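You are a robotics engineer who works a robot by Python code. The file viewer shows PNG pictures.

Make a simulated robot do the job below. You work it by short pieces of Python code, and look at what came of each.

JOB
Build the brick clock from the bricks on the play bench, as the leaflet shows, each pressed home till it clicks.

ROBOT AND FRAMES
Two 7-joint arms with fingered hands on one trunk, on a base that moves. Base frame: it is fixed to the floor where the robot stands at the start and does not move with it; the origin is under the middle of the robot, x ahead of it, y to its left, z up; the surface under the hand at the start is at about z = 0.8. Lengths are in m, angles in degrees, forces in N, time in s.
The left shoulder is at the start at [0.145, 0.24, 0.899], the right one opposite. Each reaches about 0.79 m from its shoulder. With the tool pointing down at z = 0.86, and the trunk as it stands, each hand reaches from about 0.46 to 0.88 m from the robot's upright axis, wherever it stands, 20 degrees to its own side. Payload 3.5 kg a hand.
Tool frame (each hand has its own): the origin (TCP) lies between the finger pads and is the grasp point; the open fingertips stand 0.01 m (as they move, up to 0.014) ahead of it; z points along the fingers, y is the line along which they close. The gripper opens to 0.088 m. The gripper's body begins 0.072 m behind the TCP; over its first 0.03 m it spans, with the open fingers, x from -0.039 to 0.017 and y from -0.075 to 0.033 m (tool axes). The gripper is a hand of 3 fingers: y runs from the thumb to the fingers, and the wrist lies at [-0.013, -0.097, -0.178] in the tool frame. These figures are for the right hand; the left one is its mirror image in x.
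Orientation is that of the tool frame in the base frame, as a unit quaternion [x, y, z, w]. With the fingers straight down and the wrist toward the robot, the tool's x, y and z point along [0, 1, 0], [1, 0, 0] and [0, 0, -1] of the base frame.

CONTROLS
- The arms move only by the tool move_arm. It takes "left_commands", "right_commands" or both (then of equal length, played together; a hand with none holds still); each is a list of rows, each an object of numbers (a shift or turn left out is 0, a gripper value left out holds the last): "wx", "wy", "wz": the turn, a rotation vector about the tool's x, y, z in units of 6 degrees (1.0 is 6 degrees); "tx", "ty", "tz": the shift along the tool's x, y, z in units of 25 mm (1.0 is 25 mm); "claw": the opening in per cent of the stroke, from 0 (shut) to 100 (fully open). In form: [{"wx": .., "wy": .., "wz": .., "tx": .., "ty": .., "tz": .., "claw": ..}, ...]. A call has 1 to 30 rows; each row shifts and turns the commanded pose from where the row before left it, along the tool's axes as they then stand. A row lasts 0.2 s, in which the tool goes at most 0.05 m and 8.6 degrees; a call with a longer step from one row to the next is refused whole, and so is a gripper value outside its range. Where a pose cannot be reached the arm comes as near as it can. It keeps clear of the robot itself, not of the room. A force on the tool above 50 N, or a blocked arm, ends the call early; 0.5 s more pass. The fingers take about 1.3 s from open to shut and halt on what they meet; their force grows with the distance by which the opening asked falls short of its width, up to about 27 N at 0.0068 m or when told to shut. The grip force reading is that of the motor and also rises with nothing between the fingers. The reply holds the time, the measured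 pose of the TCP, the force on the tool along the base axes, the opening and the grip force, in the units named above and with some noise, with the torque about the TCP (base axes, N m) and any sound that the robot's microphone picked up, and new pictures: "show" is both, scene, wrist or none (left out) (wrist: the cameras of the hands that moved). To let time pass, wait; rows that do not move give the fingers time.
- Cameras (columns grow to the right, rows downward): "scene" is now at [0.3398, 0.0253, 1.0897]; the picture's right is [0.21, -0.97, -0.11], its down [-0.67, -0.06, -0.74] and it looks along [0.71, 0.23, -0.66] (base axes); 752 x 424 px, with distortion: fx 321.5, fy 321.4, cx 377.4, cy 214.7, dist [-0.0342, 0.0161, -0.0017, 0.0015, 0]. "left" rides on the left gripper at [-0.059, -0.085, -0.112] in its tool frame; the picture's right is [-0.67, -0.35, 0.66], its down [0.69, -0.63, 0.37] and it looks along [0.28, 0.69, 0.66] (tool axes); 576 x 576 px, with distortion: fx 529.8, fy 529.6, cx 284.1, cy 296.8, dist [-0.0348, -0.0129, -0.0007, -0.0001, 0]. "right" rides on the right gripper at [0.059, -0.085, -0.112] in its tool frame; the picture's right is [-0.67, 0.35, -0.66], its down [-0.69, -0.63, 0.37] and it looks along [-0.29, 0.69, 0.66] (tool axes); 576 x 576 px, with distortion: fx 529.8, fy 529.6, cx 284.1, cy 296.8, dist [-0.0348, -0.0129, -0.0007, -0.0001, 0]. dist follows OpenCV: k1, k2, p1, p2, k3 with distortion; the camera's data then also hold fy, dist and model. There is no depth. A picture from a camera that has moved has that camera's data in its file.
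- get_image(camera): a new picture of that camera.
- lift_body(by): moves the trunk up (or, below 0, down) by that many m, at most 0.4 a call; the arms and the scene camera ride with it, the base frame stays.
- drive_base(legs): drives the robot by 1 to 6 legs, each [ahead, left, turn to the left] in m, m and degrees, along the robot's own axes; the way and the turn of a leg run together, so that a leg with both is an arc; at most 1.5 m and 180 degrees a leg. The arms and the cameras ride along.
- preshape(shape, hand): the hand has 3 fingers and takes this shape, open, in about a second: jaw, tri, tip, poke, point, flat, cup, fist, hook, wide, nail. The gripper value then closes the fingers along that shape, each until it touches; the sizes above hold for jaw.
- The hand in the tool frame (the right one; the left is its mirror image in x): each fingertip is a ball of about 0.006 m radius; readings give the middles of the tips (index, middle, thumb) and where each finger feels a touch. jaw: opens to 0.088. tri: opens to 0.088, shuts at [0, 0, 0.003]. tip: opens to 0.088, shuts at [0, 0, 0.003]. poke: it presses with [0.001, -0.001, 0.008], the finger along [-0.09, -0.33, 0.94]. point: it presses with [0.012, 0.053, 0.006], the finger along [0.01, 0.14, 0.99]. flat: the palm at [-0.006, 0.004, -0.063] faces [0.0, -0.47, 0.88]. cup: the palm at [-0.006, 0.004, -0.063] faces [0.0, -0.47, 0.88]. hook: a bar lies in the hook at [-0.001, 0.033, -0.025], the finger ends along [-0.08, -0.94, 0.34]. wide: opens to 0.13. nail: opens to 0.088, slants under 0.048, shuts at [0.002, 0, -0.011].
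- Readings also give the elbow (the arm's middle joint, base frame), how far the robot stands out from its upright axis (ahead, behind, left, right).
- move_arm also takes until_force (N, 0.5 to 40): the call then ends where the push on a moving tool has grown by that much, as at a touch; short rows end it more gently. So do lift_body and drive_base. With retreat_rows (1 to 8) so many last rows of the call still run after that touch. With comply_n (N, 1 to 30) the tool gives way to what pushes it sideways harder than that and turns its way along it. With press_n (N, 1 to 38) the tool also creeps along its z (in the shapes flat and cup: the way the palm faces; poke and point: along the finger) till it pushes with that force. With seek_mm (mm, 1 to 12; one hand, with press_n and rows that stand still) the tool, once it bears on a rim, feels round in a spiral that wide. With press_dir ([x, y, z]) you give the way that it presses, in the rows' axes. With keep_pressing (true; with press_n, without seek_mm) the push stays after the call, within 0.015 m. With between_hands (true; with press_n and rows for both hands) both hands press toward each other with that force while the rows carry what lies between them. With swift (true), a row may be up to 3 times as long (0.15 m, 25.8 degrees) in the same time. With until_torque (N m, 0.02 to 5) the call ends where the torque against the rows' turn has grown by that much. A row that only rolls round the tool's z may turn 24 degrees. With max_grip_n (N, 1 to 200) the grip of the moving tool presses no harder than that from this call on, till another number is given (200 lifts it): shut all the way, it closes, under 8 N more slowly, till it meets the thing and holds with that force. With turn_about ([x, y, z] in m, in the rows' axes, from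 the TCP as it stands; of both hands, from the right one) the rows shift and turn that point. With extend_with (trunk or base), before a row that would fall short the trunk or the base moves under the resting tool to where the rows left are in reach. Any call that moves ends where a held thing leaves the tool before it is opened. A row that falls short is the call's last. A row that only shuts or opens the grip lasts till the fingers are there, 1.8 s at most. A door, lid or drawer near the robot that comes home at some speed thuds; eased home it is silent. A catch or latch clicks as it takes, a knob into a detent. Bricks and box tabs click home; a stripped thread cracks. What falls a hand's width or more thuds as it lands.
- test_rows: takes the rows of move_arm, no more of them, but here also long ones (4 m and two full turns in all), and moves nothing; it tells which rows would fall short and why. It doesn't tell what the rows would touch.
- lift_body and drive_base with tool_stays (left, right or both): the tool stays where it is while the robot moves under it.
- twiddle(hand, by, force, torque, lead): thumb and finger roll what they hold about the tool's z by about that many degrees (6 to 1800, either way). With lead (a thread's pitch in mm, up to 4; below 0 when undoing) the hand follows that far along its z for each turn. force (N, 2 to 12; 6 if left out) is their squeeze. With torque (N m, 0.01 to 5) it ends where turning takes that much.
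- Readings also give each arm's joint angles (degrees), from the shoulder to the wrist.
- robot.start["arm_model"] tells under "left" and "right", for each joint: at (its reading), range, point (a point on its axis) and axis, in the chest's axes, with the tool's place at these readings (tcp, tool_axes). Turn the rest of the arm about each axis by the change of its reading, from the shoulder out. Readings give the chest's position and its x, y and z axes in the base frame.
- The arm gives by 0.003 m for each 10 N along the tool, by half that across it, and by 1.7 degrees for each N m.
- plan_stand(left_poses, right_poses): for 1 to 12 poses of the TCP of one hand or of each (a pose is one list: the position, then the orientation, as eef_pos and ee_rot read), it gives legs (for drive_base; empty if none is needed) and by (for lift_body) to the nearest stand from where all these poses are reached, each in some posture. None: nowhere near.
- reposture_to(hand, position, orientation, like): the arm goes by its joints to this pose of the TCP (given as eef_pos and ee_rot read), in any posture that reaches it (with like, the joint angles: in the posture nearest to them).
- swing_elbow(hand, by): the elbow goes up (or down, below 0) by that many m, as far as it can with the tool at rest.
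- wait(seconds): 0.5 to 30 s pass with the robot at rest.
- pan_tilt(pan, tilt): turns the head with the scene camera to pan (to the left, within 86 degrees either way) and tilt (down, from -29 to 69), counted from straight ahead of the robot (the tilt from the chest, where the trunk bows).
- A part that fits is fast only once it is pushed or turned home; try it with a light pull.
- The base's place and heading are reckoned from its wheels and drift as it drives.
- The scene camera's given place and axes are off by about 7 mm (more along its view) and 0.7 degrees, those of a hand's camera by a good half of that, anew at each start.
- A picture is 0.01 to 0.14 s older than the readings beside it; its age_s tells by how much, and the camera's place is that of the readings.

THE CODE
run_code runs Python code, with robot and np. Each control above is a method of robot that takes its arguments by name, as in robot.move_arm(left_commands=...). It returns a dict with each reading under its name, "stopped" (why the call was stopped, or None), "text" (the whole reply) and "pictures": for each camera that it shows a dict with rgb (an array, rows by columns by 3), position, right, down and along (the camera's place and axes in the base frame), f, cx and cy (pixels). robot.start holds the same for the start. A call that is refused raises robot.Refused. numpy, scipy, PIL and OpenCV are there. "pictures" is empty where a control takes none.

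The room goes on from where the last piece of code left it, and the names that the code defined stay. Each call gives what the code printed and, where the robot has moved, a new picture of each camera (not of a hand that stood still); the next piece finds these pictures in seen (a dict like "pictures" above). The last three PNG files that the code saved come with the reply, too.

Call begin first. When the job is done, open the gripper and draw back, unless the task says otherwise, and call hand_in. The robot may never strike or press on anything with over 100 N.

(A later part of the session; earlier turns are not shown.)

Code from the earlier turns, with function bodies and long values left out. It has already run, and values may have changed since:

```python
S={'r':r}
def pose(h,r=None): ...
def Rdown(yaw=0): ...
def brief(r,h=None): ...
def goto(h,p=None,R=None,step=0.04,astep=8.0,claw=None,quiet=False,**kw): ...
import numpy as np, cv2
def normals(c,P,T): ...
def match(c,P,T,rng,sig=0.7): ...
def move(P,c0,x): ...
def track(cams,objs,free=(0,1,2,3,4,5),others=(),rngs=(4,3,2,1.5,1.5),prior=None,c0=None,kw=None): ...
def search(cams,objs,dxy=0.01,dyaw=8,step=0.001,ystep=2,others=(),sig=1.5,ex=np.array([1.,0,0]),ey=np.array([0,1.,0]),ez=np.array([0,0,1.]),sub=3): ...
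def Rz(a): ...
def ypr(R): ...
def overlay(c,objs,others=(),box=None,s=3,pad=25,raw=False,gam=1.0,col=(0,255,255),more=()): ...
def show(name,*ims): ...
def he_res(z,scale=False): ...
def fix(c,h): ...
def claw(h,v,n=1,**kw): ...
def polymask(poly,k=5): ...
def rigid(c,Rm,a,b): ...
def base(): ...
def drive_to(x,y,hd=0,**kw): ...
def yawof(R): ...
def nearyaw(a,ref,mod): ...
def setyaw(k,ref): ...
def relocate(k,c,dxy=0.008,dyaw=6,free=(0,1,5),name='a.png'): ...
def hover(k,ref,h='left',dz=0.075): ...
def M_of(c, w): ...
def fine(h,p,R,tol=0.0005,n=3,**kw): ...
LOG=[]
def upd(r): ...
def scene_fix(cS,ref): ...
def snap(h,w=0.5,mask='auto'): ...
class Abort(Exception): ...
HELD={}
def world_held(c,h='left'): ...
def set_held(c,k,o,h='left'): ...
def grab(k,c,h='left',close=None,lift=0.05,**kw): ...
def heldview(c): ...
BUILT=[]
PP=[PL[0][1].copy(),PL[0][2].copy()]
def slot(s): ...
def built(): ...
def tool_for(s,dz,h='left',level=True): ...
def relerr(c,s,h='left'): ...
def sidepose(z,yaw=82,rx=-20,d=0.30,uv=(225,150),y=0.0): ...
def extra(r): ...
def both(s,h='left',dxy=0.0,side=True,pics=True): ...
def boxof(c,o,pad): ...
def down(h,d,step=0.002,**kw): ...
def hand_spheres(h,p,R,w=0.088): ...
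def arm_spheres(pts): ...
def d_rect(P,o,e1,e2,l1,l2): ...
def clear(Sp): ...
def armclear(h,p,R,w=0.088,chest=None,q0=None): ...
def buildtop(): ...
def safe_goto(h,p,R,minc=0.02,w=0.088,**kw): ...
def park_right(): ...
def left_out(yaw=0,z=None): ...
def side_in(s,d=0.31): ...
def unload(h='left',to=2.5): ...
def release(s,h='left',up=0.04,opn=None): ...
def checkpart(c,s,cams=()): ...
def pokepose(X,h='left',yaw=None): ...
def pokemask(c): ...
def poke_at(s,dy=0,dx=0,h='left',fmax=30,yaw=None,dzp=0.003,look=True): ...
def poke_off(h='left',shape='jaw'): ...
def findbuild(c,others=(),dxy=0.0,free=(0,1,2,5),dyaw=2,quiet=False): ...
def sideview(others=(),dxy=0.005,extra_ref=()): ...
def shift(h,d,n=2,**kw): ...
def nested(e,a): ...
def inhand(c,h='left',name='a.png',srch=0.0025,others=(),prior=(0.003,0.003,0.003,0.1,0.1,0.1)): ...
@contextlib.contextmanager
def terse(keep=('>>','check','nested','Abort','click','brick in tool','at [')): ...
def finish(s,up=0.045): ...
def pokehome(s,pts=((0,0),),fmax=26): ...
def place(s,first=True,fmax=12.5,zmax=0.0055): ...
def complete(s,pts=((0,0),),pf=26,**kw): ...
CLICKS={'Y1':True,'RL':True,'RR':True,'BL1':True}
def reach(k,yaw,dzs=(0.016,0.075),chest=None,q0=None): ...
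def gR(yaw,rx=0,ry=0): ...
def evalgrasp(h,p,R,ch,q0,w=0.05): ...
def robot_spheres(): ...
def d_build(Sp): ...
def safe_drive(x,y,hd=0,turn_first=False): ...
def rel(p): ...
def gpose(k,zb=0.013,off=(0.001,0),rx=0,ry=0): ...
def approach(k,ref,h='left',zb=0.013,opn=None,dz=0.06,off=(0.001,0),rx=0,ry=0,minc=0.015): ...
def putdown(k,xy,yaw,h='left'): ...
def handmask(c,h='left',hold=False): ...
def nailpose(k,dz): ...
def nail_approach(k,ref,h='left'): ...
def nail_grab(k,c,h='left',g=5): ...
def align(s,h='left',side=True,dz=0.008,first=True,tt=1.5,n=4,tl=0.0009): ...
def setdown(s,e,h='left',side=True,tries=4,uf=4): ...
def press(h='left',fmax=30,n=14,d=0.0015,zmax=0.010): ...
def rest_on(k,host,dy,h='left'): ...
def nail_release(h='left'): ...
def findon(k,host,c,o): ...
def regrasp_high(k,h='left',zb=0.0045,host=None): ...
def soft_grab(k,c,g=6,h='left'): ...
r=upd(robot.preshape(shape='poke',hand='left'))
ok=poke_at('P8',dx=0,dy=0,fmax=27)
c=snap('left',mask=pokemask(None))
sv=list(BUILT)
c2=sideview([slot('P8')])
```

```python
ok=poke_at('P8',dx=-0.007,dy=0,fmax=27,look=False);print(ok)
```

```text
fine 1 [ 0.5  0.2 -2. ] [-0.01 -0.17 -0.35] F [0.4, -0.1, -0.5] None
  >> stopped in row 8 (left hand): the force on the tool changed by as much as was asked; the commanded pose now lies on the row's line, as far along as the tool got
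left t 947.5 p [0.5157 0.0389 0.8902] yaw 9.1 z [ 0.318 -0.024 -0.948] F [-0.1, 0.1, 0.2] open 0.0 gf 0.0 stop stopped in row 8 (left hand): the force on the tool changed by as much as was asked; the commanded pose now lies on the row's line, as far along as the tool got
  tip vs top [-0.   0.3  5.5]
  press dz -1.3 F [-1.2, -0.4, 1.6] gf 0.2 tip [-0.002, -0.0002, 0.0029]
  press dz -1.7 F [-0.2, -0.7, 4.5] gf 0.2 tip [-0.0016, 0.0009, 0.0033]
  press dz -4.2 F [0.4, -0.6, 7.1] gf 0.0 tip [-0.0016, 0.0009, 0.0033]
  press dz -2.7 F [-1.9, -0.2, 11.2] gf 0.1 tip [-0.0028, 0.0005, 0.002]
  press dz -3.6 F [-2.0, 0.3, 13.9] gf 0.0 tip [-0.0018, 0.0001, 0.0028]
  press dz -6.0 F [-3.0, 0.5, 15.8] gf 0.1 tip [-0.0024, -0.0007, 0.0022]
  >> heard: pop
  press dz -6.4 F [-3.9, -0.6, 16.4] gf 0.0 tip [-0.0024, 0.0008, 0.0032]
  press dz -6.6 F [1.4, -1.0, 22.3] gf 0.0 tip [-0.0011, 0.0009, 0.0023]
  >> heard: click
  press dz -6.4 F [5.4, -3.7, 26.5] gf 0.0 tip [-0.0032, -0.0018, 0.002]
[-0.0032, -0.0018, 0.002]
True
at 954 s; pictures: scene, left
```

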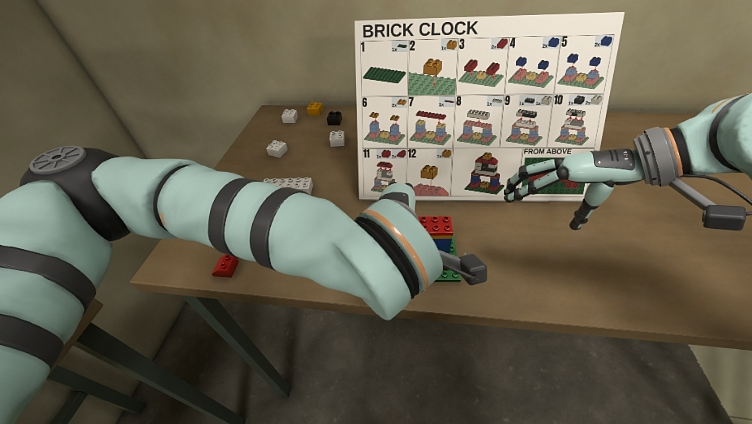

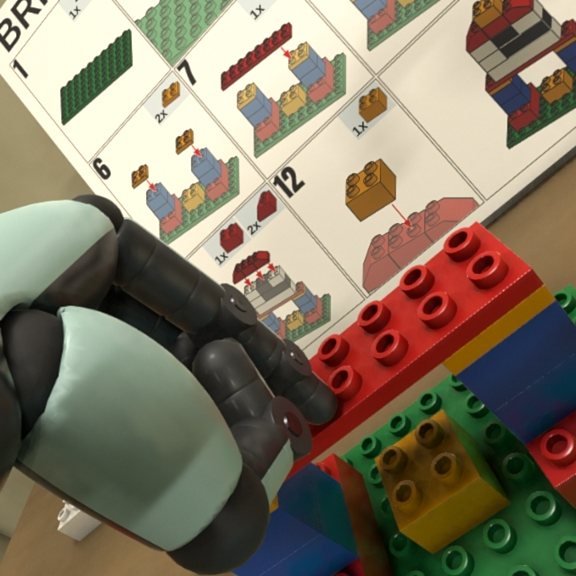

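```python
def unload(h='left',to=2.5):
    for i in range(14):
        r=upd(robot.wait(seconds=0.5));extra(r);F=np.array(r[h+'_mean force'] if h+'_mean force' in r else r[h+'_wrist_force'])
        print('  unload',np.round(F,1))
        if F[2]<to+1: break
        lat=np.sign(F[:2])*np.clip(np.abs(F[:2])-0.6,0,6)*0.0002
        p0,R0=pose(h);d=min(0.003,max(0.001,(F[2]-to)*0.0003));t=R0.inv().apply([lat[0]/2,lat[1]/2,d/2])/0.025
        r=upd(robot.move_arm(**{h+'_commands':[dict(tx=float(t[0]),ty=float(t[1]),tz=float(t[2]))]*2}));extra(r)
    brief(S['r'],h)
unload('left');down('left',-0.018,step=0.006)
c=snap('left',mask=pokemask(None));findbuild(c,dxy=0.006,dyaw=3);c2=sideview()
for s in ('P8','PL','PR','BL2','BR2','BL1','BR1','RL','RR'): checkpart(c,s,[c2])
show('b.png',overlay(c,built(),s=-650,gam=0.8),overlay(c2,built(),s=-750,gam=0.8,raw=True))
```

```text
unload [ 5.2  0.9 27. ]
  unload [ 5.3 -0.2 19.7]
  unload [ 3.8  1.  12.4]
  unload [1.  0.6 5.2]
  unload [-0.9 -0.7  4.1]
  unload [-0.3 -0.   2. ]
left t 961.3 p [0.5178 0.0384 0.8838] yaw 9.1 z [ 0.321 -0.024 -0.947] F [0.2, 0.3, 1.8] open 0.0 gf 0.0 stop None
left t 962.4 p [0.517  0.0392 0.9017] yaw 9.1 z [ 0.321 -0.024 -0.947] F [0.3, 0.6, 0.5] open 0.0 gf 0.1 stop None
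build [526.8  37.1 798.5] 7.6 moved [ 2.8 -0.7 -1.4] fit 0.49 1662
side [-2.9  0.6 -0.2] [0.18 0.24 0.1 ] 0.48 3486
check P8 dz 0.07 mm tilt [ 0.3 -0.4] 0.52 1574
check PL dz 1.10 mm tilt [ 1.3 -3.1] 0.75 57
check PR dz 0.34 mm tilt [-0.1  0.2] 0.73 157
check BL2 dz 0.46 mm tilt [ 0.4 -0.3] 0.62 150
check BR2 dz 0.42 mm tilt [ 0.5 -0.2] 0.57 190
check BL1 dz 0.16 mm tilt [-0.9  0.8] 0.69 104
check BR1 dz 0.34 mm tilt [-0.1  0.4] 0.69 112
check RL dz 0.07 mm tilt [-0.7 -0.3] 0.56 266
check RR dz -0.22 mm tilt [-0.2  0.1] 0.52 339
at 963 s; pictures: scene, left, b.png
```

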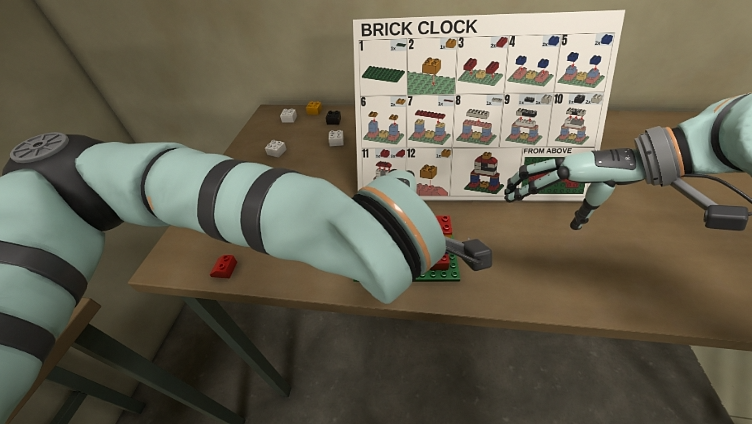

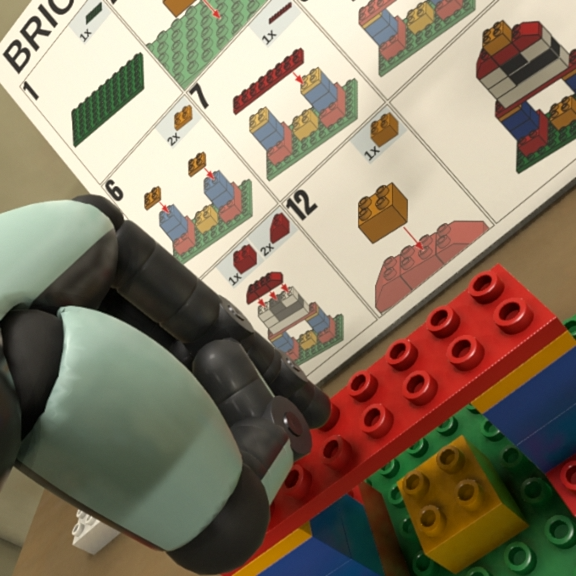

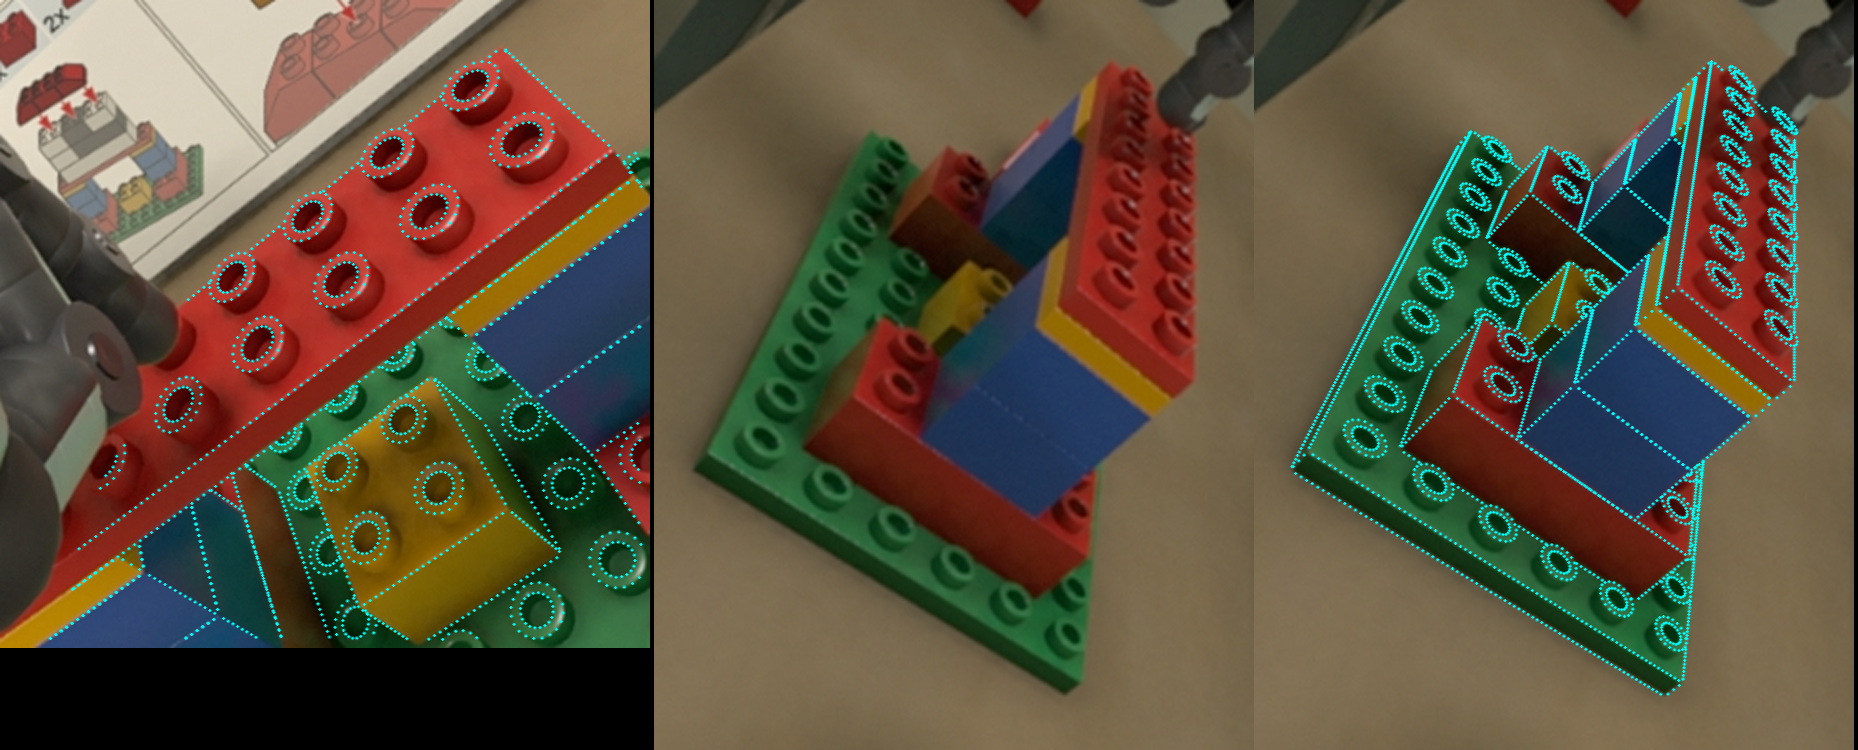

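```python
for x in LOG:
    for l in x['text'].split('\n'):
        if 'heard' in l: print(x.get('clock'),l,x.get('left_wrist_force'),x.get('left_eef_pos'),x.get('left_shape'))
CLICKS['P8']=True
```

```text
184.5 heard: click [-0.8, 0.7, 10.4] [0.5232, 0.0363, 0.8202] jaw
264.9 heard: click [-0.4, 0.8, 20.0] [0.509, 0.0823, 0.833] poke
343.3 heard: click [3.5, -2.0, 19.2] [0.534, -0.0108, 0.8314] poke
404.9 heard: click [-0.5, 1.2, 11.3] [0.5071, 0.0826, 0.8515] poke
458.5 heard: click [0.5, -0.5, 9.5] [0.53, -0.0091, 0.8531] poke
510.5 heard: click [-1.0, 3.5, 15.7] [0.5103, 0.0782, 0.8586] jaw
609.9 heard: click [-0.9, 1.2, 9.8] [0.5338, -0.014, 0.8568] jaw
754.7 heard: click [-5.5, -0.8, 19.7] [0.5168, 0.088, 0.8769] poke
845.9 heard: click [3.0, -2.1, 17.9] [0.5398, -0.0044, 0.8781] poke
952.7 heard: pop [-3.9, -0.6, 16.4] [0.5134, 0.0382, 0.8838] poke
954.5 heard: click [5.4, -3.7, 26.5] [0.514, 0.0395, 0.8838] poke
at 963 s; pictures: none, as the robot has not moved
```

```python
def touch_at(s,dx=0,dy=0,h='left',look=True,yaw=None):
    def X(dz):
        m,t,R=slot(s);return t+R@[dx,dy,m['h']+0.006+dz]
    p,R=pokepose(X(0.02),h,yaw);safe_goto(h,p,R,w=0.0,quiet=True)
    if look:
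        c=snap(h,mask=pokemask(None));sv=list(BUILT)
        if not CLICKS.get(s): BUILT[:]=[b for b in BUILT if b!=s]
        findbuild(c,[] if CLICKS.get(s) else [slot(s)],dxy=0.003,dyaw=0);BUILT[:]=sv
    p,R=pokepose(X(0.011),h,yaw);fine(h,p,R,tol=0.0008,n=2)
    r=down(h,0.015,step=0.001,until_force=2.5)
    p1,R1=pose(h);print('  tip vs top',np.round(PP[1].T@(p1+R1.apply(r[h+'_fingertips'][0])-X(0))*1000,1))
def fpress(f,h='left',n=4,comply=1,**kw):
    p0,R0=pose(h);d=R0.inv().apply([0,0,-1.0])
    if comply: kw['comply_n']=comply
    r=upd(robot.move_arm(**{h+'_commands':[{}]*n},press_n=f,press_dir=[float(v) for v in d],**kw));extra(r)
    p1,R1=pose(h);print('  fpress',f,'t',r['clock'],'F',r[h+'_wrist_force'],r.get(h+'_mean force'),'d',np.round((p1-p0)*1000,1),'rot',np.round(np.degrees((R1*R0.inv()).as_rotvec()),1),'tip',r[h+'_fingertips'][0]);return r
touch_at('P8',0,-0.048)
try:
    r=fpress(6)
except robot.Refused as e: print('refused',e)
```

```text
build [527.   38.2 798.3] 7.65 moved [ 0.1  1.1 -0.2] fit 0.53 1263
fine 1 [-1.6 -0.4  0.4] [-0.01 -0.17  0.09] F [0.6, -0.6, -0.2] None
  >> stopped in row 13 (left hand): the force on the tool changed by as much as was asked; the commanded pose now lies on the row's line, as far along as the tool got
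left t 969.9 p [ 0.532  -0.0061  0.8846] yaw 8.6 z [ 0.314 -0.024 -0.949] F [-0.5, 0.5, 1.0] open 0.0 gf 0.0 stop stopped in row 13 (left hand): the force on the tool changed by as much as was asked; the commanded pose now lies on the row's line, as far along as the tool got
  tip vs top [1.4 1.3 1.6]
  fpress 6 t 970.9 F [0.2, -0.7, 7.2] [0.03, -0.52, 4.56] d [-0.6 -0.4 -0.9] rot [-0.2 -0.4 -0.1] tip [-0.0019, 0.0016, 0.0027]
at 971 s; pictures: scene, left
```

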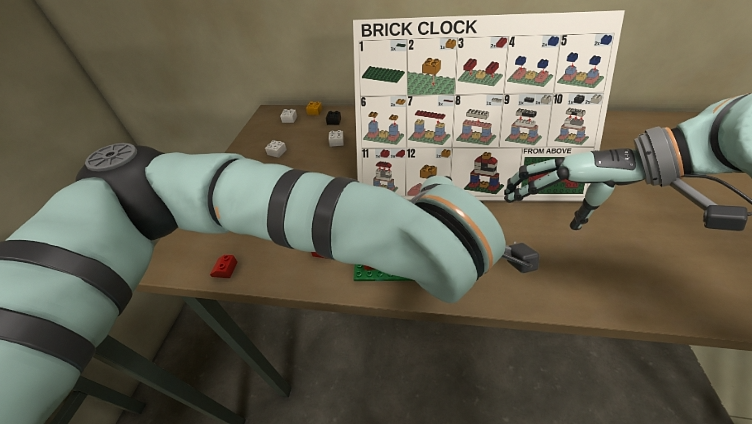

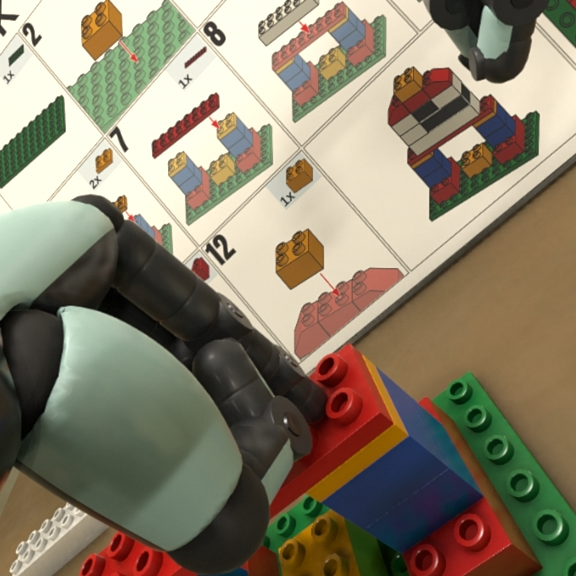

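```python
for f in (11,16,22):
    r=fpress(f,n=6)
    r=upd(robot.wait(seconds=0.5));extra(r);print('   after',r['left_mean force'],r['left_eef_pos'],r['left_ft_torque'])
    if np.linalg.norm(r['left_mean force'][:2])>3 or r['left_mean force'][2]>21: break
```

```text
fpress 11 t 972.3 F [0.6, -1.1, 11.2] [0.92, -0.06, 10.21] d [ 0.3  0.  -0.1] rot [ 0.2 -0.2  0.1] tip [-0.0019, 0.0016, 0.0027]
   after [1.54, 0.1, 11.03] [0.5318, -0.0065, 0.8836] [-0.05, -0.09, 0.04]
  fpress 16 t 974.2 F [0.8, 0.2, 15.7] [1.31, 0.4, 14.95] d [ 1.   0.6 -0.1] rot [-0.4 -0.7  0. ] tip [-0.0019, 0.0016, 0.0027]
   after [1.14, -0.3, 15.38] [0.5328, -0.0059, 0.8836] [-0.03, -0.07, 0.0]
  fpress 22 t 976.3 F [-0.6, 1.0, 22.7] [0.12, 0.44, 20.7] d [-0.2  0.  -0.3] rot [-0.4 -0.8  0. ] tip [-0.0019, 0.0016, 0.0027]
   after [-0.17, 0.94, 23.19] [0.5327, -0.0059, 0.8833] [-0.03, -0.14, 0.05]
at 977 s; pictures: scene
```

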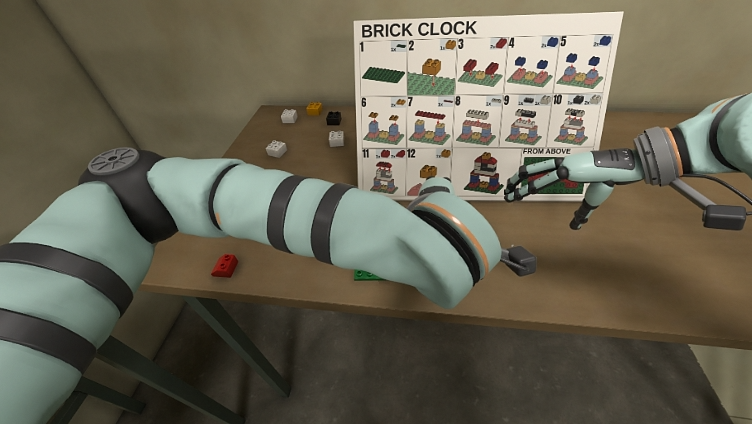

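```python
def ease(h='left'):
    f=S['r'][h+'_wrist_force'][2]
    for g in (20,12,6,2):
        if g<f-2: fpress(g,h,n=5)
    down(h,-0.018,step=0.006)
def ramp(fs,h='left',n=6,stop=True):
    ok=False
    for f in fs:
        r=fpress(f,h,n=n)
        if 'click' in r['text']:
            ok=True
            if stop: break
        if 'pop' in r['text'] or r['stopped']: break
    return ok
ease()
touch_at('P8',0,0.048)
print(ramp((6,11,16,22),stop=False))
ease()
c=snap('left',mask=pokemask(None));findbuild(c,dxy=0.005,dyaw=2)
```

```text
fpress 20 t 978.3 F [-1.1, 0.2, 18.5] [0.13, 0.51, 20.2] d [0.1 0.1 0.1] rot [ 0.  -0.3 -0.1] tip [-0.0019, 0.0016, 0.0027]
  fpress 12 t 979.8 F [-0.1, -0.2, 11.0] [1.74, 0.4, 13.0] d [-1.1 -1.2  0. ] rot [0.1 0.2 0. ] tip [-0.0017, -0.001, 0.0011]
  fpress 6 t 981.3 F [-0.9, -0.6, 3.2] [-1.68, -0.18, 6.45] d [ 0.9 -0.4 -1. ] rot [0.2 0.4 0.1] tip [-0.0012, 0.0028, 0.0031]
  fpress 2 t 982.8 F [-0.4, -0.1, 2.4] [-0.72, -0.29, 2.87] d [-0.1 -0.2  0.2] rot [-0.   0.2 -0. ] tip [-0.0012, 0.0028, 0.0031]
left t 983.9 p [ 0.5333 -0.0066  0.8998] yaw 9.0 z [ 0.339 -0.033 -0.94 ] F [-0.3, 0.6, -0.3] open 0.0 gf 0.0 stop None
build [530.   39.6 798. ] 8.84 moved [ 3.   1.3 -0.2] fit 0.54 1407
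fine 1 [ 0.6 -2.1  0.2] [-0.11  0.34  0.28] F [-0.1, 0.2, 0.0] None
  >> stopped in row 11 (left hand): the force on the tool changed by as much as was asked; the commanded pose now lies on the row's line, as far along as the tool got
left t 990.5 p [0.52   0.0884 0.8842] yaw 10.4 z [ 0.31  -0.018 -0.951] F [-0.5, 0.5, 0.6] open 0.0 gf 0.1 stop stopped in row 11 (left hand): the force on the tool changed by as much as was asked; the commanded pose now lies on the row's line, as far along as the tool got
  tip vs top [-1.6 -0.1  0.9]
  fpress 6 t 992.2 F [-0.1, -0.8, 6.3] [0.02, -0.45, 5.2] d [-0.4 -0.1 -0.3] rot [-0.  -0.2 -0.1] tip [-0.0023, 0.0002, 0.0026]
  fpress 11 t 993.6 F [-2.3, -0.4, 10.5] [-1.26, -0.51, 9.77] d [ 0.7 -0.3  0.4] rot [ 0.1 -0.1  0.1] tip [-0.0025, 0.0016, 0.0033]
  fpress 16 t 995.3 F [-3.9, 0.5, 14.2] [-2.1, 0.48, 14.95] d [-2.4 -1.4 -0.9] rot [-0.2 -0.7 -0.2] tip [-0.0005, 0.0018, 0.0029]
  fpress 22 t 997.0 F [-2.0, 1.2, 20.1] [-2.7, -0.66, 20.7] d [-2.1 -0.3 -0.8] rot [-0.3 -0.7 -0.1] tip [-0.0014, 0.005, 0.004]
False
  fpress 12 t 998.5 F [1.4, -0.8, 12.2] [0.24, -0.15, 13.56] d [-0.5  0.2 -0.3] rot [ 0.2 -0.3  0. ] tip [-0.0014, 0.0044, 0.0043]
  fpress 6 t 999.7 F [2.1, -0.1, 5.0] [1.77, -0.28, 7.19] d [1.8 0.3 1.2] rot [-0.   0.3 -0. ] tip [-0.0012, 0.0029, 0.0036]
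  fpress 2 t 1001.2 F [0.4, -0.5, 2.7] [0.97, -0.39, 2.71] d [-0.5  0.9 -0.7] rot [0.  0.1 0.2] tip [-0.0011, 0.0017, 0.0027]
left t 1002.9 p [0.5184 0.0863 0.9001] yaw 10.5 z [ 0.336 -0.023 -0.941] F [-0.2, -0.2, -0.2] open 0.0 gf 0.0 stop None
build [530.3  39.8 798.5] 9.09 moved [0.3 0.2 0.5] fit 0.5 1438
at 1003 s; pictures: scene, left
```

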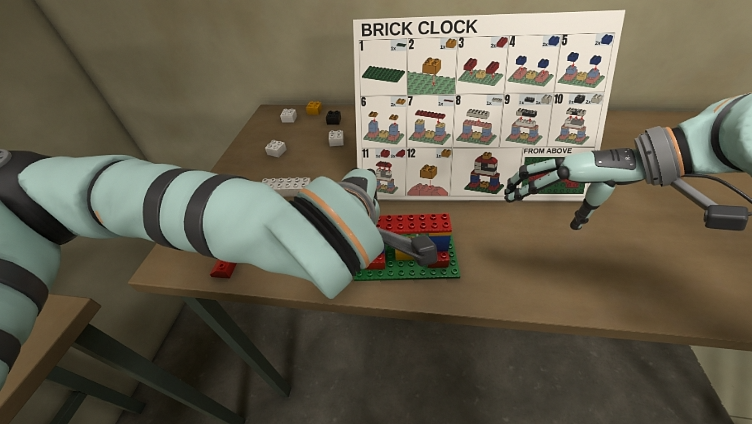

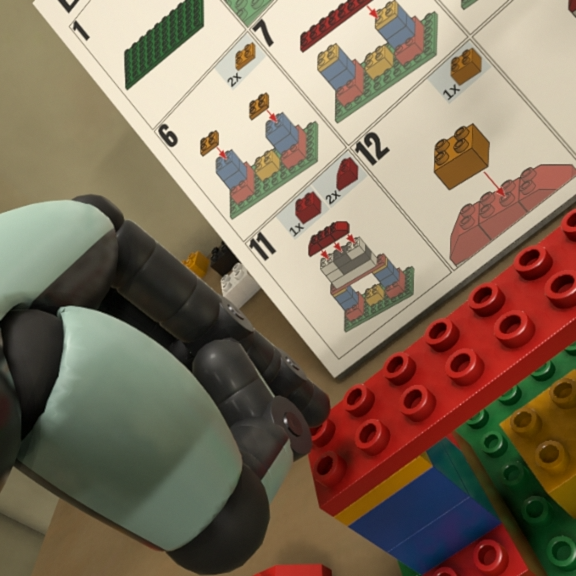

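```python
def poke_up(h='left',shape='jaw'):
    p0,R0=pose(h)
    safe_goto(h,[p0[0],p0[1],max(p0[2]+0.025,buildtop()+0.05)],Rdown(ypr(PP[1])[0]),w=0,quiet=True)
    if shape: r=upd(robot.preshape(shape=shape,hand=h));extra(r)
poke_up();claw('left',57,max_grip_n=200)
c=snap('left');findbuild(c,dxy=0.005);c2=sideview();checkpart(c,'P8',[c2])
left_out(8)
with terse(): c=approach('W6',7.9,zb=0.012)
c=grab('W6',c)
```

```text
build [528.6  38.6 798.3] 9.14 moved [-1.7 -1.1 -0.2] fit 0.59 1534
side [-1.5 -2.  -2. ] [ 0.11  0.28 -0.02] 0.49 3466
check P8 dz -0.07 mm tilt [ 0.1 -0. ] 0.57 1669
W6 at [0.6531 0.2869 0.7985] yaw 8.4 moved [ 0.4 -0.1  0. ] sc 0.67 0.65 679
W6 at [0.6542 0.2875 0.7985] yaw 8.4 moved [1.2 0.5 0. ] sc 0.71 0.61 585
W6 at [0.6547 0.2877 0.7985] yaw 8.6 moved [0.5 0.2 0. ] sc 0.69 0.55 508
brick in tool [ 0.7 -0.9 15.2] tips [[-0.0054, 0.0304, 0.0034], [0.0083, 0.0302, 0.003], [0.0003, -0.0311, 0.0028]]
left t 1020.8 p [0.6557 0.2871 0.8137] yaw 8.4 z [-0.002  0.004 -1.   ] F [0.5, 0.3, -0.1] open 0.0229 gf 25.8 stop None
[[-0.0042, 0.0181, 0.0036], [0.0089, 0.0196, 0.0029], [-0.0002, -0.0206, 0.0025]]
left t 1022.3 p [0.6541 0.2862 0.8629] yaw 8.4 z [-0.002  0.004 -1.   ] F [-0.1, -0.3, 0.1] open 0.0229 gf 19.6 stop None
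in hand W6 [ 2.4 -1.4 15.1] ypr [0.3 0.2 0.9] fit 0.75 508
[[-0.0049, 0.0194, 0.0032], [0.0101, 0.0179, 0.0029], [0.0003, -0.0206, 0.0022]]
at 1023 s; pictures: scene, left, a.png
```

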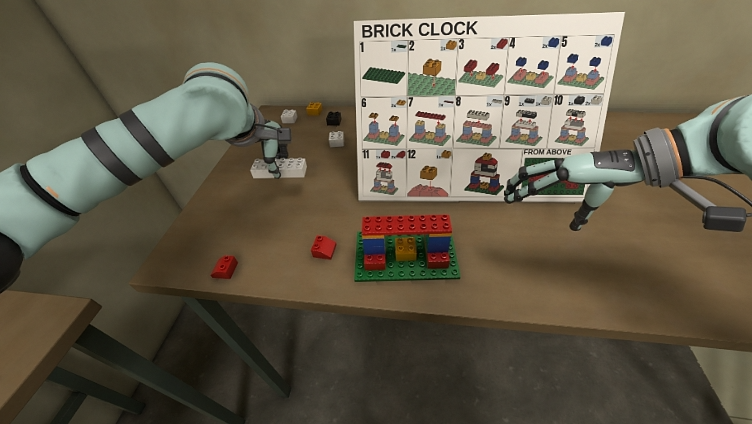

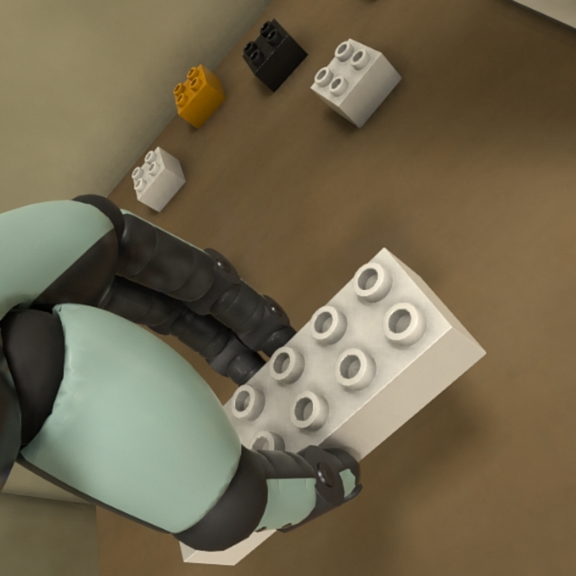

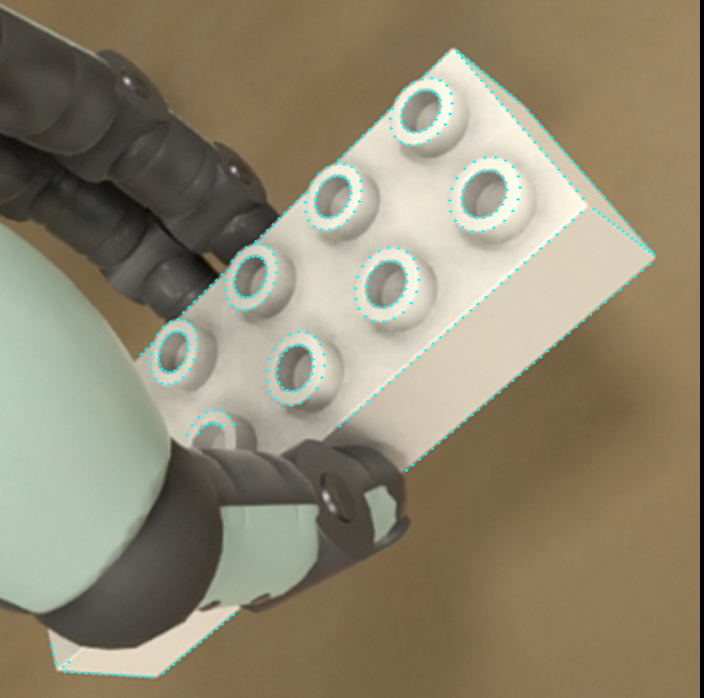

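```python
p0,R0=pose('left');goto('left',[p0[0],p0[1],0.935],R0,step=0.02)
with terse(): c,e,a=align('W6')
print('aligned',np.round(e*1000,1),np.round(a,1))
with terse(): c,e,a=setdown('W6',e,uf=3)
print('set',np.round(e*1000,1),np.round(a,1),'in tool',np.round(HELD['left'][2]*1000,1))
```

```text
left t 1024.2 p [0.6544 0.2874 0.9348] yaw 8.4 z [-0.002  0.004 -1.   ] F [-0.1, -0.5, -0.2] open 0.0231 gf 19.6 stop None

aligned [-0.1 -0.3  9.5] [-0.  -0.1 -0.1]
nested True
set [-0.  -0.   3.4] [-0.1 -0.3  0.1] in tool [ 1.9 -1.1 13.9]
at 1034 s; pictures: scene, right, left, a.png
```

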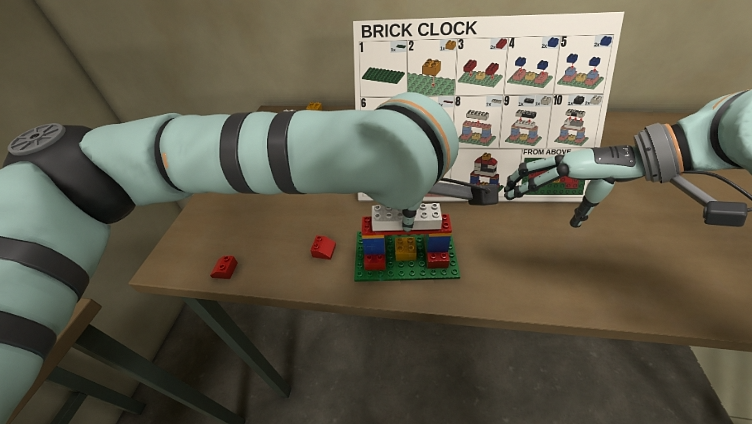

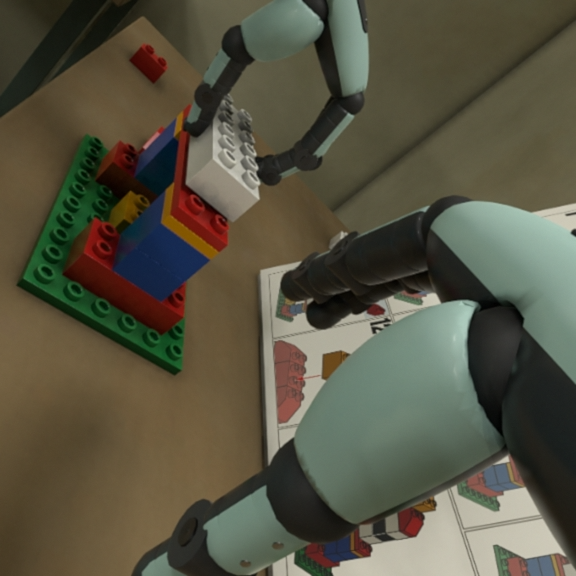

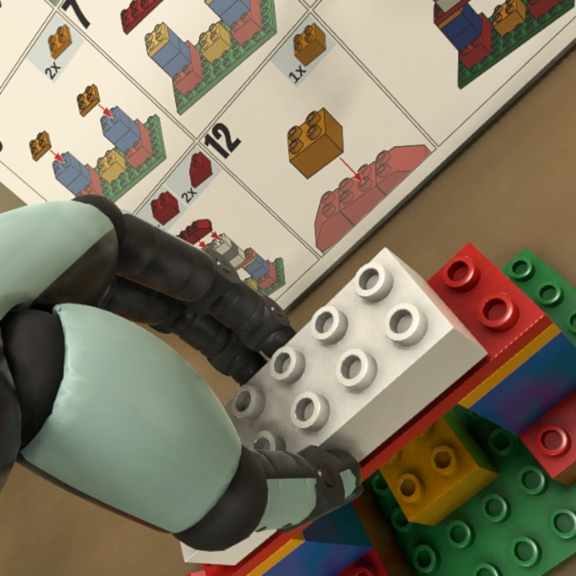

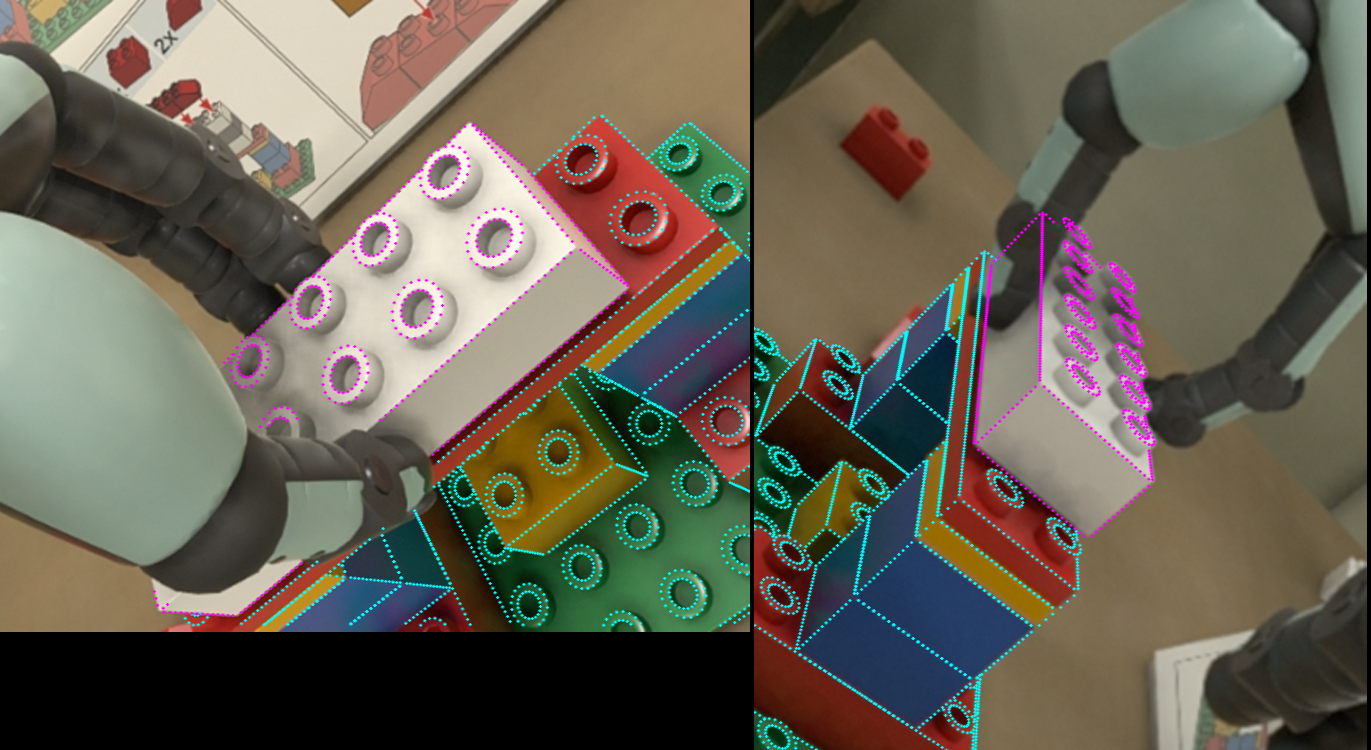

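```python
def ramp(fs,h='left',n=5,lim=1.6):
    for f in fs:
        for j in range(4):
            r=fpress(f,h,n=n)
            if 'click' in r['text']: return True
            if 'pop' in r['text'] or r['stopped']: return False
            F=(np.array(r[h+'_wrist_force'])+np.array(r[h+'_mean force']))/2
            if np.linalg.norm(F[:2])<lim+0.02*f: break
            lat=np.sign(F[:2])*np.clip(np.abs(F[:2])-0.7,0,4)*0.0004
            r=shift(h,[lat[0],lat[1],0])
            if 'click' in r['text']: return True
    return False
def ease(h='left',up=0.018):
    f=S['r'][h+'_wrist_force'][2]
    for g in (26,20,14,9,5,2):
        if g<f-2: fpress(g,h,n=5)
    down(h,-up,step=0.006)
dz=finish('W6')
r=upd(robot.preshape(shape='poke',hand='left'));extra(r)
touch_at('W6',-0.001,0)
ok=ramp((5,9,13,17,21,25,29));print(ok)
```

```text
build [528.4  37.8 799.5] 9.1 moved [-1.9 -0.8  0.5] fit 0.54 1120
check W6 dz 3.20 mm tilt [ 0.2 -0. ] 0.62 1394
build [529.9  39.2 799.1] 9.41 moved [ 1.5  1.3 -0.4] fit 0.5 822
fine 1 [-1.3 -0.4 -0.1] [-0.11  0.34 -0.28] F [-0.2, -0.6, -0.5] None
  >> stopped in row 11 (left hand): the force on the tool changed by as much as was asked; the commanded pose now lies on the row's line, as far along as the tool got
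left t 1046.4 p [0.5268 0.0398 0.9072] yaw 10.4 z [ 0.31  -0.018 -0.951] F [0.6, 0.2, -0.1] open 0.0002 gf 0.1 stop stopped in row 11 (left hand): the force on the tool changed by as much as was asked; the commanded pose now lies on the row's line, as far along as the tool got
  tip vs top [-0.2 -0.8  3.1]
  fpress 5 t 1047.7 F [0.0, -0.2, 6.6] [0.6, -0.57, 4.36] d [ 0.2  0.1 -0.5] rot [-0.1 -0.2 -0. ] tip [-0.0021, 0.0001, 0.003]
  fpress 9 t 1048.9 F [0.5, -0.7, 7.6] [0.3, -0.37, 7.94] d [-1.   1.  -0.9] rot [-0.1 -0.1 -0. ] tip [-0.0017, 0.001, 0.0024]
  fpress 13 t 1050.4 F [0.7, 0.8, 11.0] [0.3, -0.24, 12.27] d [-0.1  0.  -0.3] rot [-0.1 -0.5  0.1] tip [-0.0017, 0.001, 0.0024]
  fpress 17 t 1051.7 F [1.1, 0.1, 17.6] [0.64, 0.54, 15.59] d [-0.8 -0.4  1.1] rot [ 0.  -0.3 -0.1] tip [-0.0017, 0.001, 0.0024]
  fpress 21 t 1052.8 F [0.2, 0.7, 21.5] [0.07, 0.73, 19.79] d [ 0.4  0.1 -0.2] rot [-0.3 -0.2 -0. ] tip [-0.0017, -0.0005, 0.0019]
  fpress 25 t 1054.0 F [-0.3, 0.8, 23.9] [0.13, 0.44, 23.8] d [-0.8 -0.3 -0.3] rot [-0.  -0.9  0. ] tip [-0.0019, 0.0013, 0.0032]
  fpress 29 t 1055.2 F [-0.2, 0.4, 28.7] [-0.34, 0.65, 27.47] d [ 0.3  0.  -1.1] rot [ 0.4 -0.6  0.2] tip [-0.0019, 0.0013, 0.0032]
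False
at 1055 s; pictures: scene, left, b.png
```

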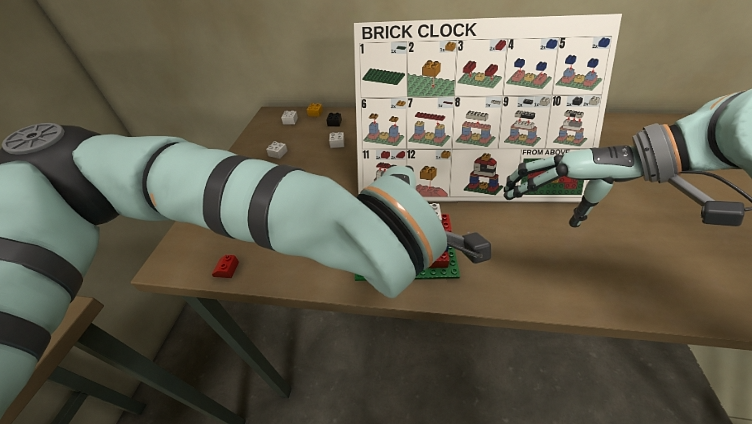

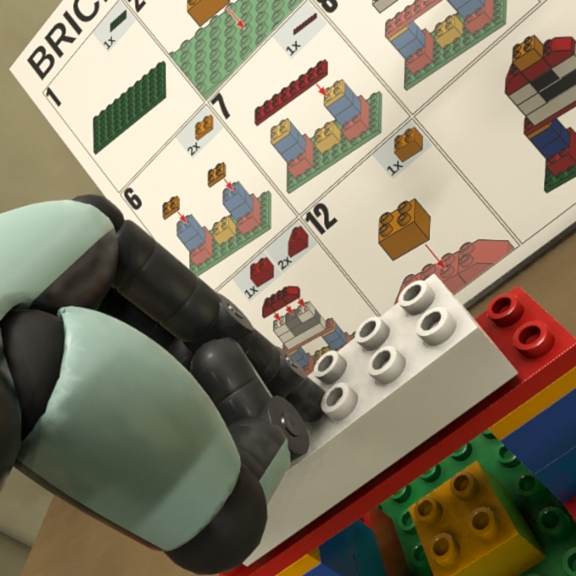

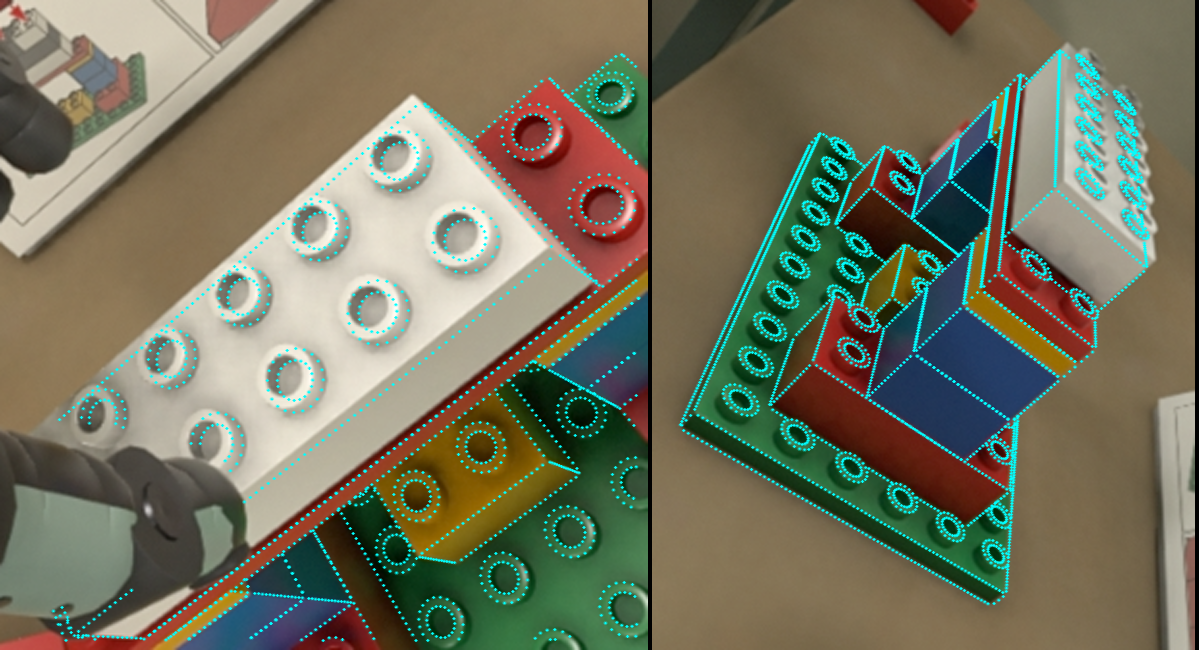

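```python
ok=ramp((32,32,35,35));print(ok)
```

```text
fpress 32 t 1056.7 F [4.7, -1.0, 33.5] [0.6, -0.7, 30.8] d [ 0.6  0.1 -2.9] rot [-0.1 -1.   0.1] tip [-0.0019, 0.0013, 0.0032]
  fpress 32 t 1059.1 F [1.4, 6.0, 30.9] [0.93, 1.97, 31.57] d [ 0.9  2.2 -0.1] rot [ 0.4 -1.   0.4] tip [-0.0046, -0.0003, 0.0031]
  fpress 32 t 1061.3 F [1.5, 4.6, 32.0] [2.22, 0.67, 32.55] d [ 1.6  1.2 -0.2] rot [-0.2 -0.6  0.1] tip [-0.0028, -0.0004, 0.0024]
  fpress 32 t 1063.8 F [-0.5, 0.9, 32.3] [1.28, -0.91, 31.35] d [-0.7 -1.  -0.2] rot [-0.4 -0.2 -0.5] tip [-0.0024, 0.0001, 0.0019]
  fpress 32 t 1065.3 F [-1.4, 0.1, 30.0] [-0.34, 0.06, 31.81] d [ 0.4  0.2 -0.4] rot [ 0.4 -0.5  0.1] tip [-0.0025, -0.0007, 0.0022]
  fpress 35 t 1066.4 F [0.3, 0.2, 35.3] [-0.47, -0.06, 33.73] d [-1.   0.2 -0.7] rot [ 0.2 -0.2  0.1] tip [-0.0025, -0.0007, 0.0022]
  fpress 35 t 1067.9 F [-0.5, -0.2, 34.9] [-0.2, 0.05, 34.73] d [-1.1 -1.5 -1. ] rot [ 0.  -0.6  0.1] tip [-0.0016, -0.0001, 0.0016]
False
at 1068 s; pictures: scene, left
```

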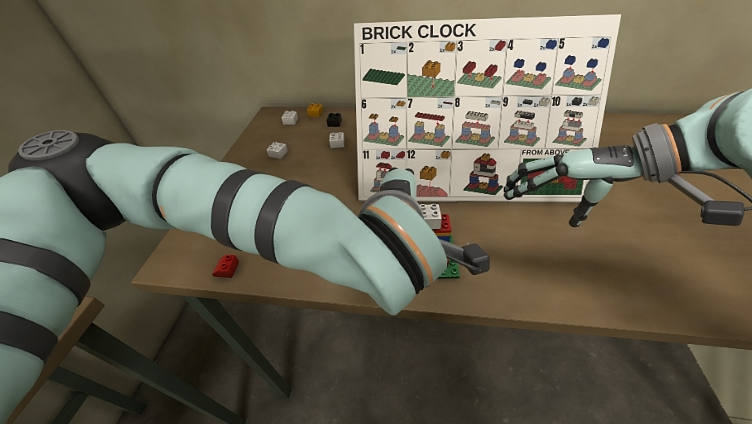

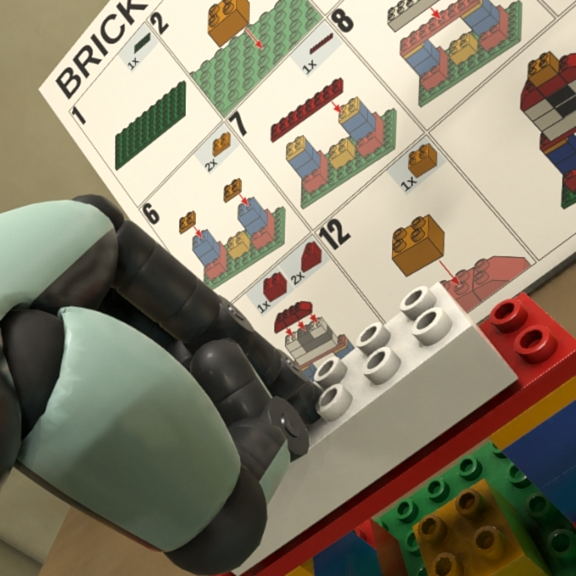

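```python
def lookpoke(s):
    c=snap('left',mask=pokemask(None));sv=list(BUILT);BUILT.remove(s);findbuild(c,[slot(s)],dxy=0.005,dyaw=2);c2=sideview([slot(s)]);BUILT[:]=sv
    checkpart(c,s,[c2])
    show('b.png',overlay(c,built(),s=-650,gam=0.8),overlay(c2,built(),s=-700,gam=0.8,raw=True));return c,c2
ease();c,c2=lookpoke('W6')
```

```text
fpress 26 t 1069.4 F [-3.1, 0.7, 26.2] [-1.38, -0.25, 27.02] d [-0.4 -0.1  0. ] rot [-0.   0.3 -0. ] tip [-0.0024, 0.001, 0.0029]
  fpress 20 t 1070.7 F [-3.0, -1.1, 18.4] [-3.26, -1.54, 19.86] d [-0.6  1.1  0. ] rot [ 0.1 -0.2 -0.3] tip [-0.0016, 0.0041, 0.0034]
  fpress 14 t 1071.9 F [-1.3, -0.2, 14.2] [-1.9, -0.69, 15.65] d [-1.2 -1.4  0.8] rot [0.1 0.  0.4] tip [-0.001, 0.0047, 0.0039]
  fpress 9 t 1073.1 F [-0.2, -0.4, 9.0] [0.24, 0.03, 10.38] d [0.  0.6 1. ] rot [-0.2 -0.  -0. ] tip [-0.0007, 0.0034, 0.0025]
  fpress 5 t 1074.3 F [0.3, -0.1, 6.3] [0.5, -0.2, 6.31] d [0.4 0.3 0.5] rot [-0.   0.2 -0. ] tip [-0.0011, 0.0019, 0.0034]
  fpress 2 t 1075.5 F [0.8, -1.5, 1.9] [0.55, -0.23, 3.31] d [-0.4  0.5 -1.5] rot [ 0.2  0.  -0.1] tip [-0.0011, 0.0019, 0.0034]
left t 1076.4 p [0.5261 0.0402 0.9206] yaw 10.7 z [ 0.422 -0.009 -0.907] F [-0.4, 1.1, -0.5] open 0.0002 gf 0.1 stop None
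build [529.4  38.7 799.2] 9.33 moved [-0.5 -0.5  0. ] fit 0.55 633
side [-1.2 -2.8 -1.8] [-0.21  0.27 -0.08] 0.48 2869
check W6 dz 1.56 mm tilt [-0.5  4.8] 0.53 1274
at 1077 s; pictures: scene, left, b.png
```

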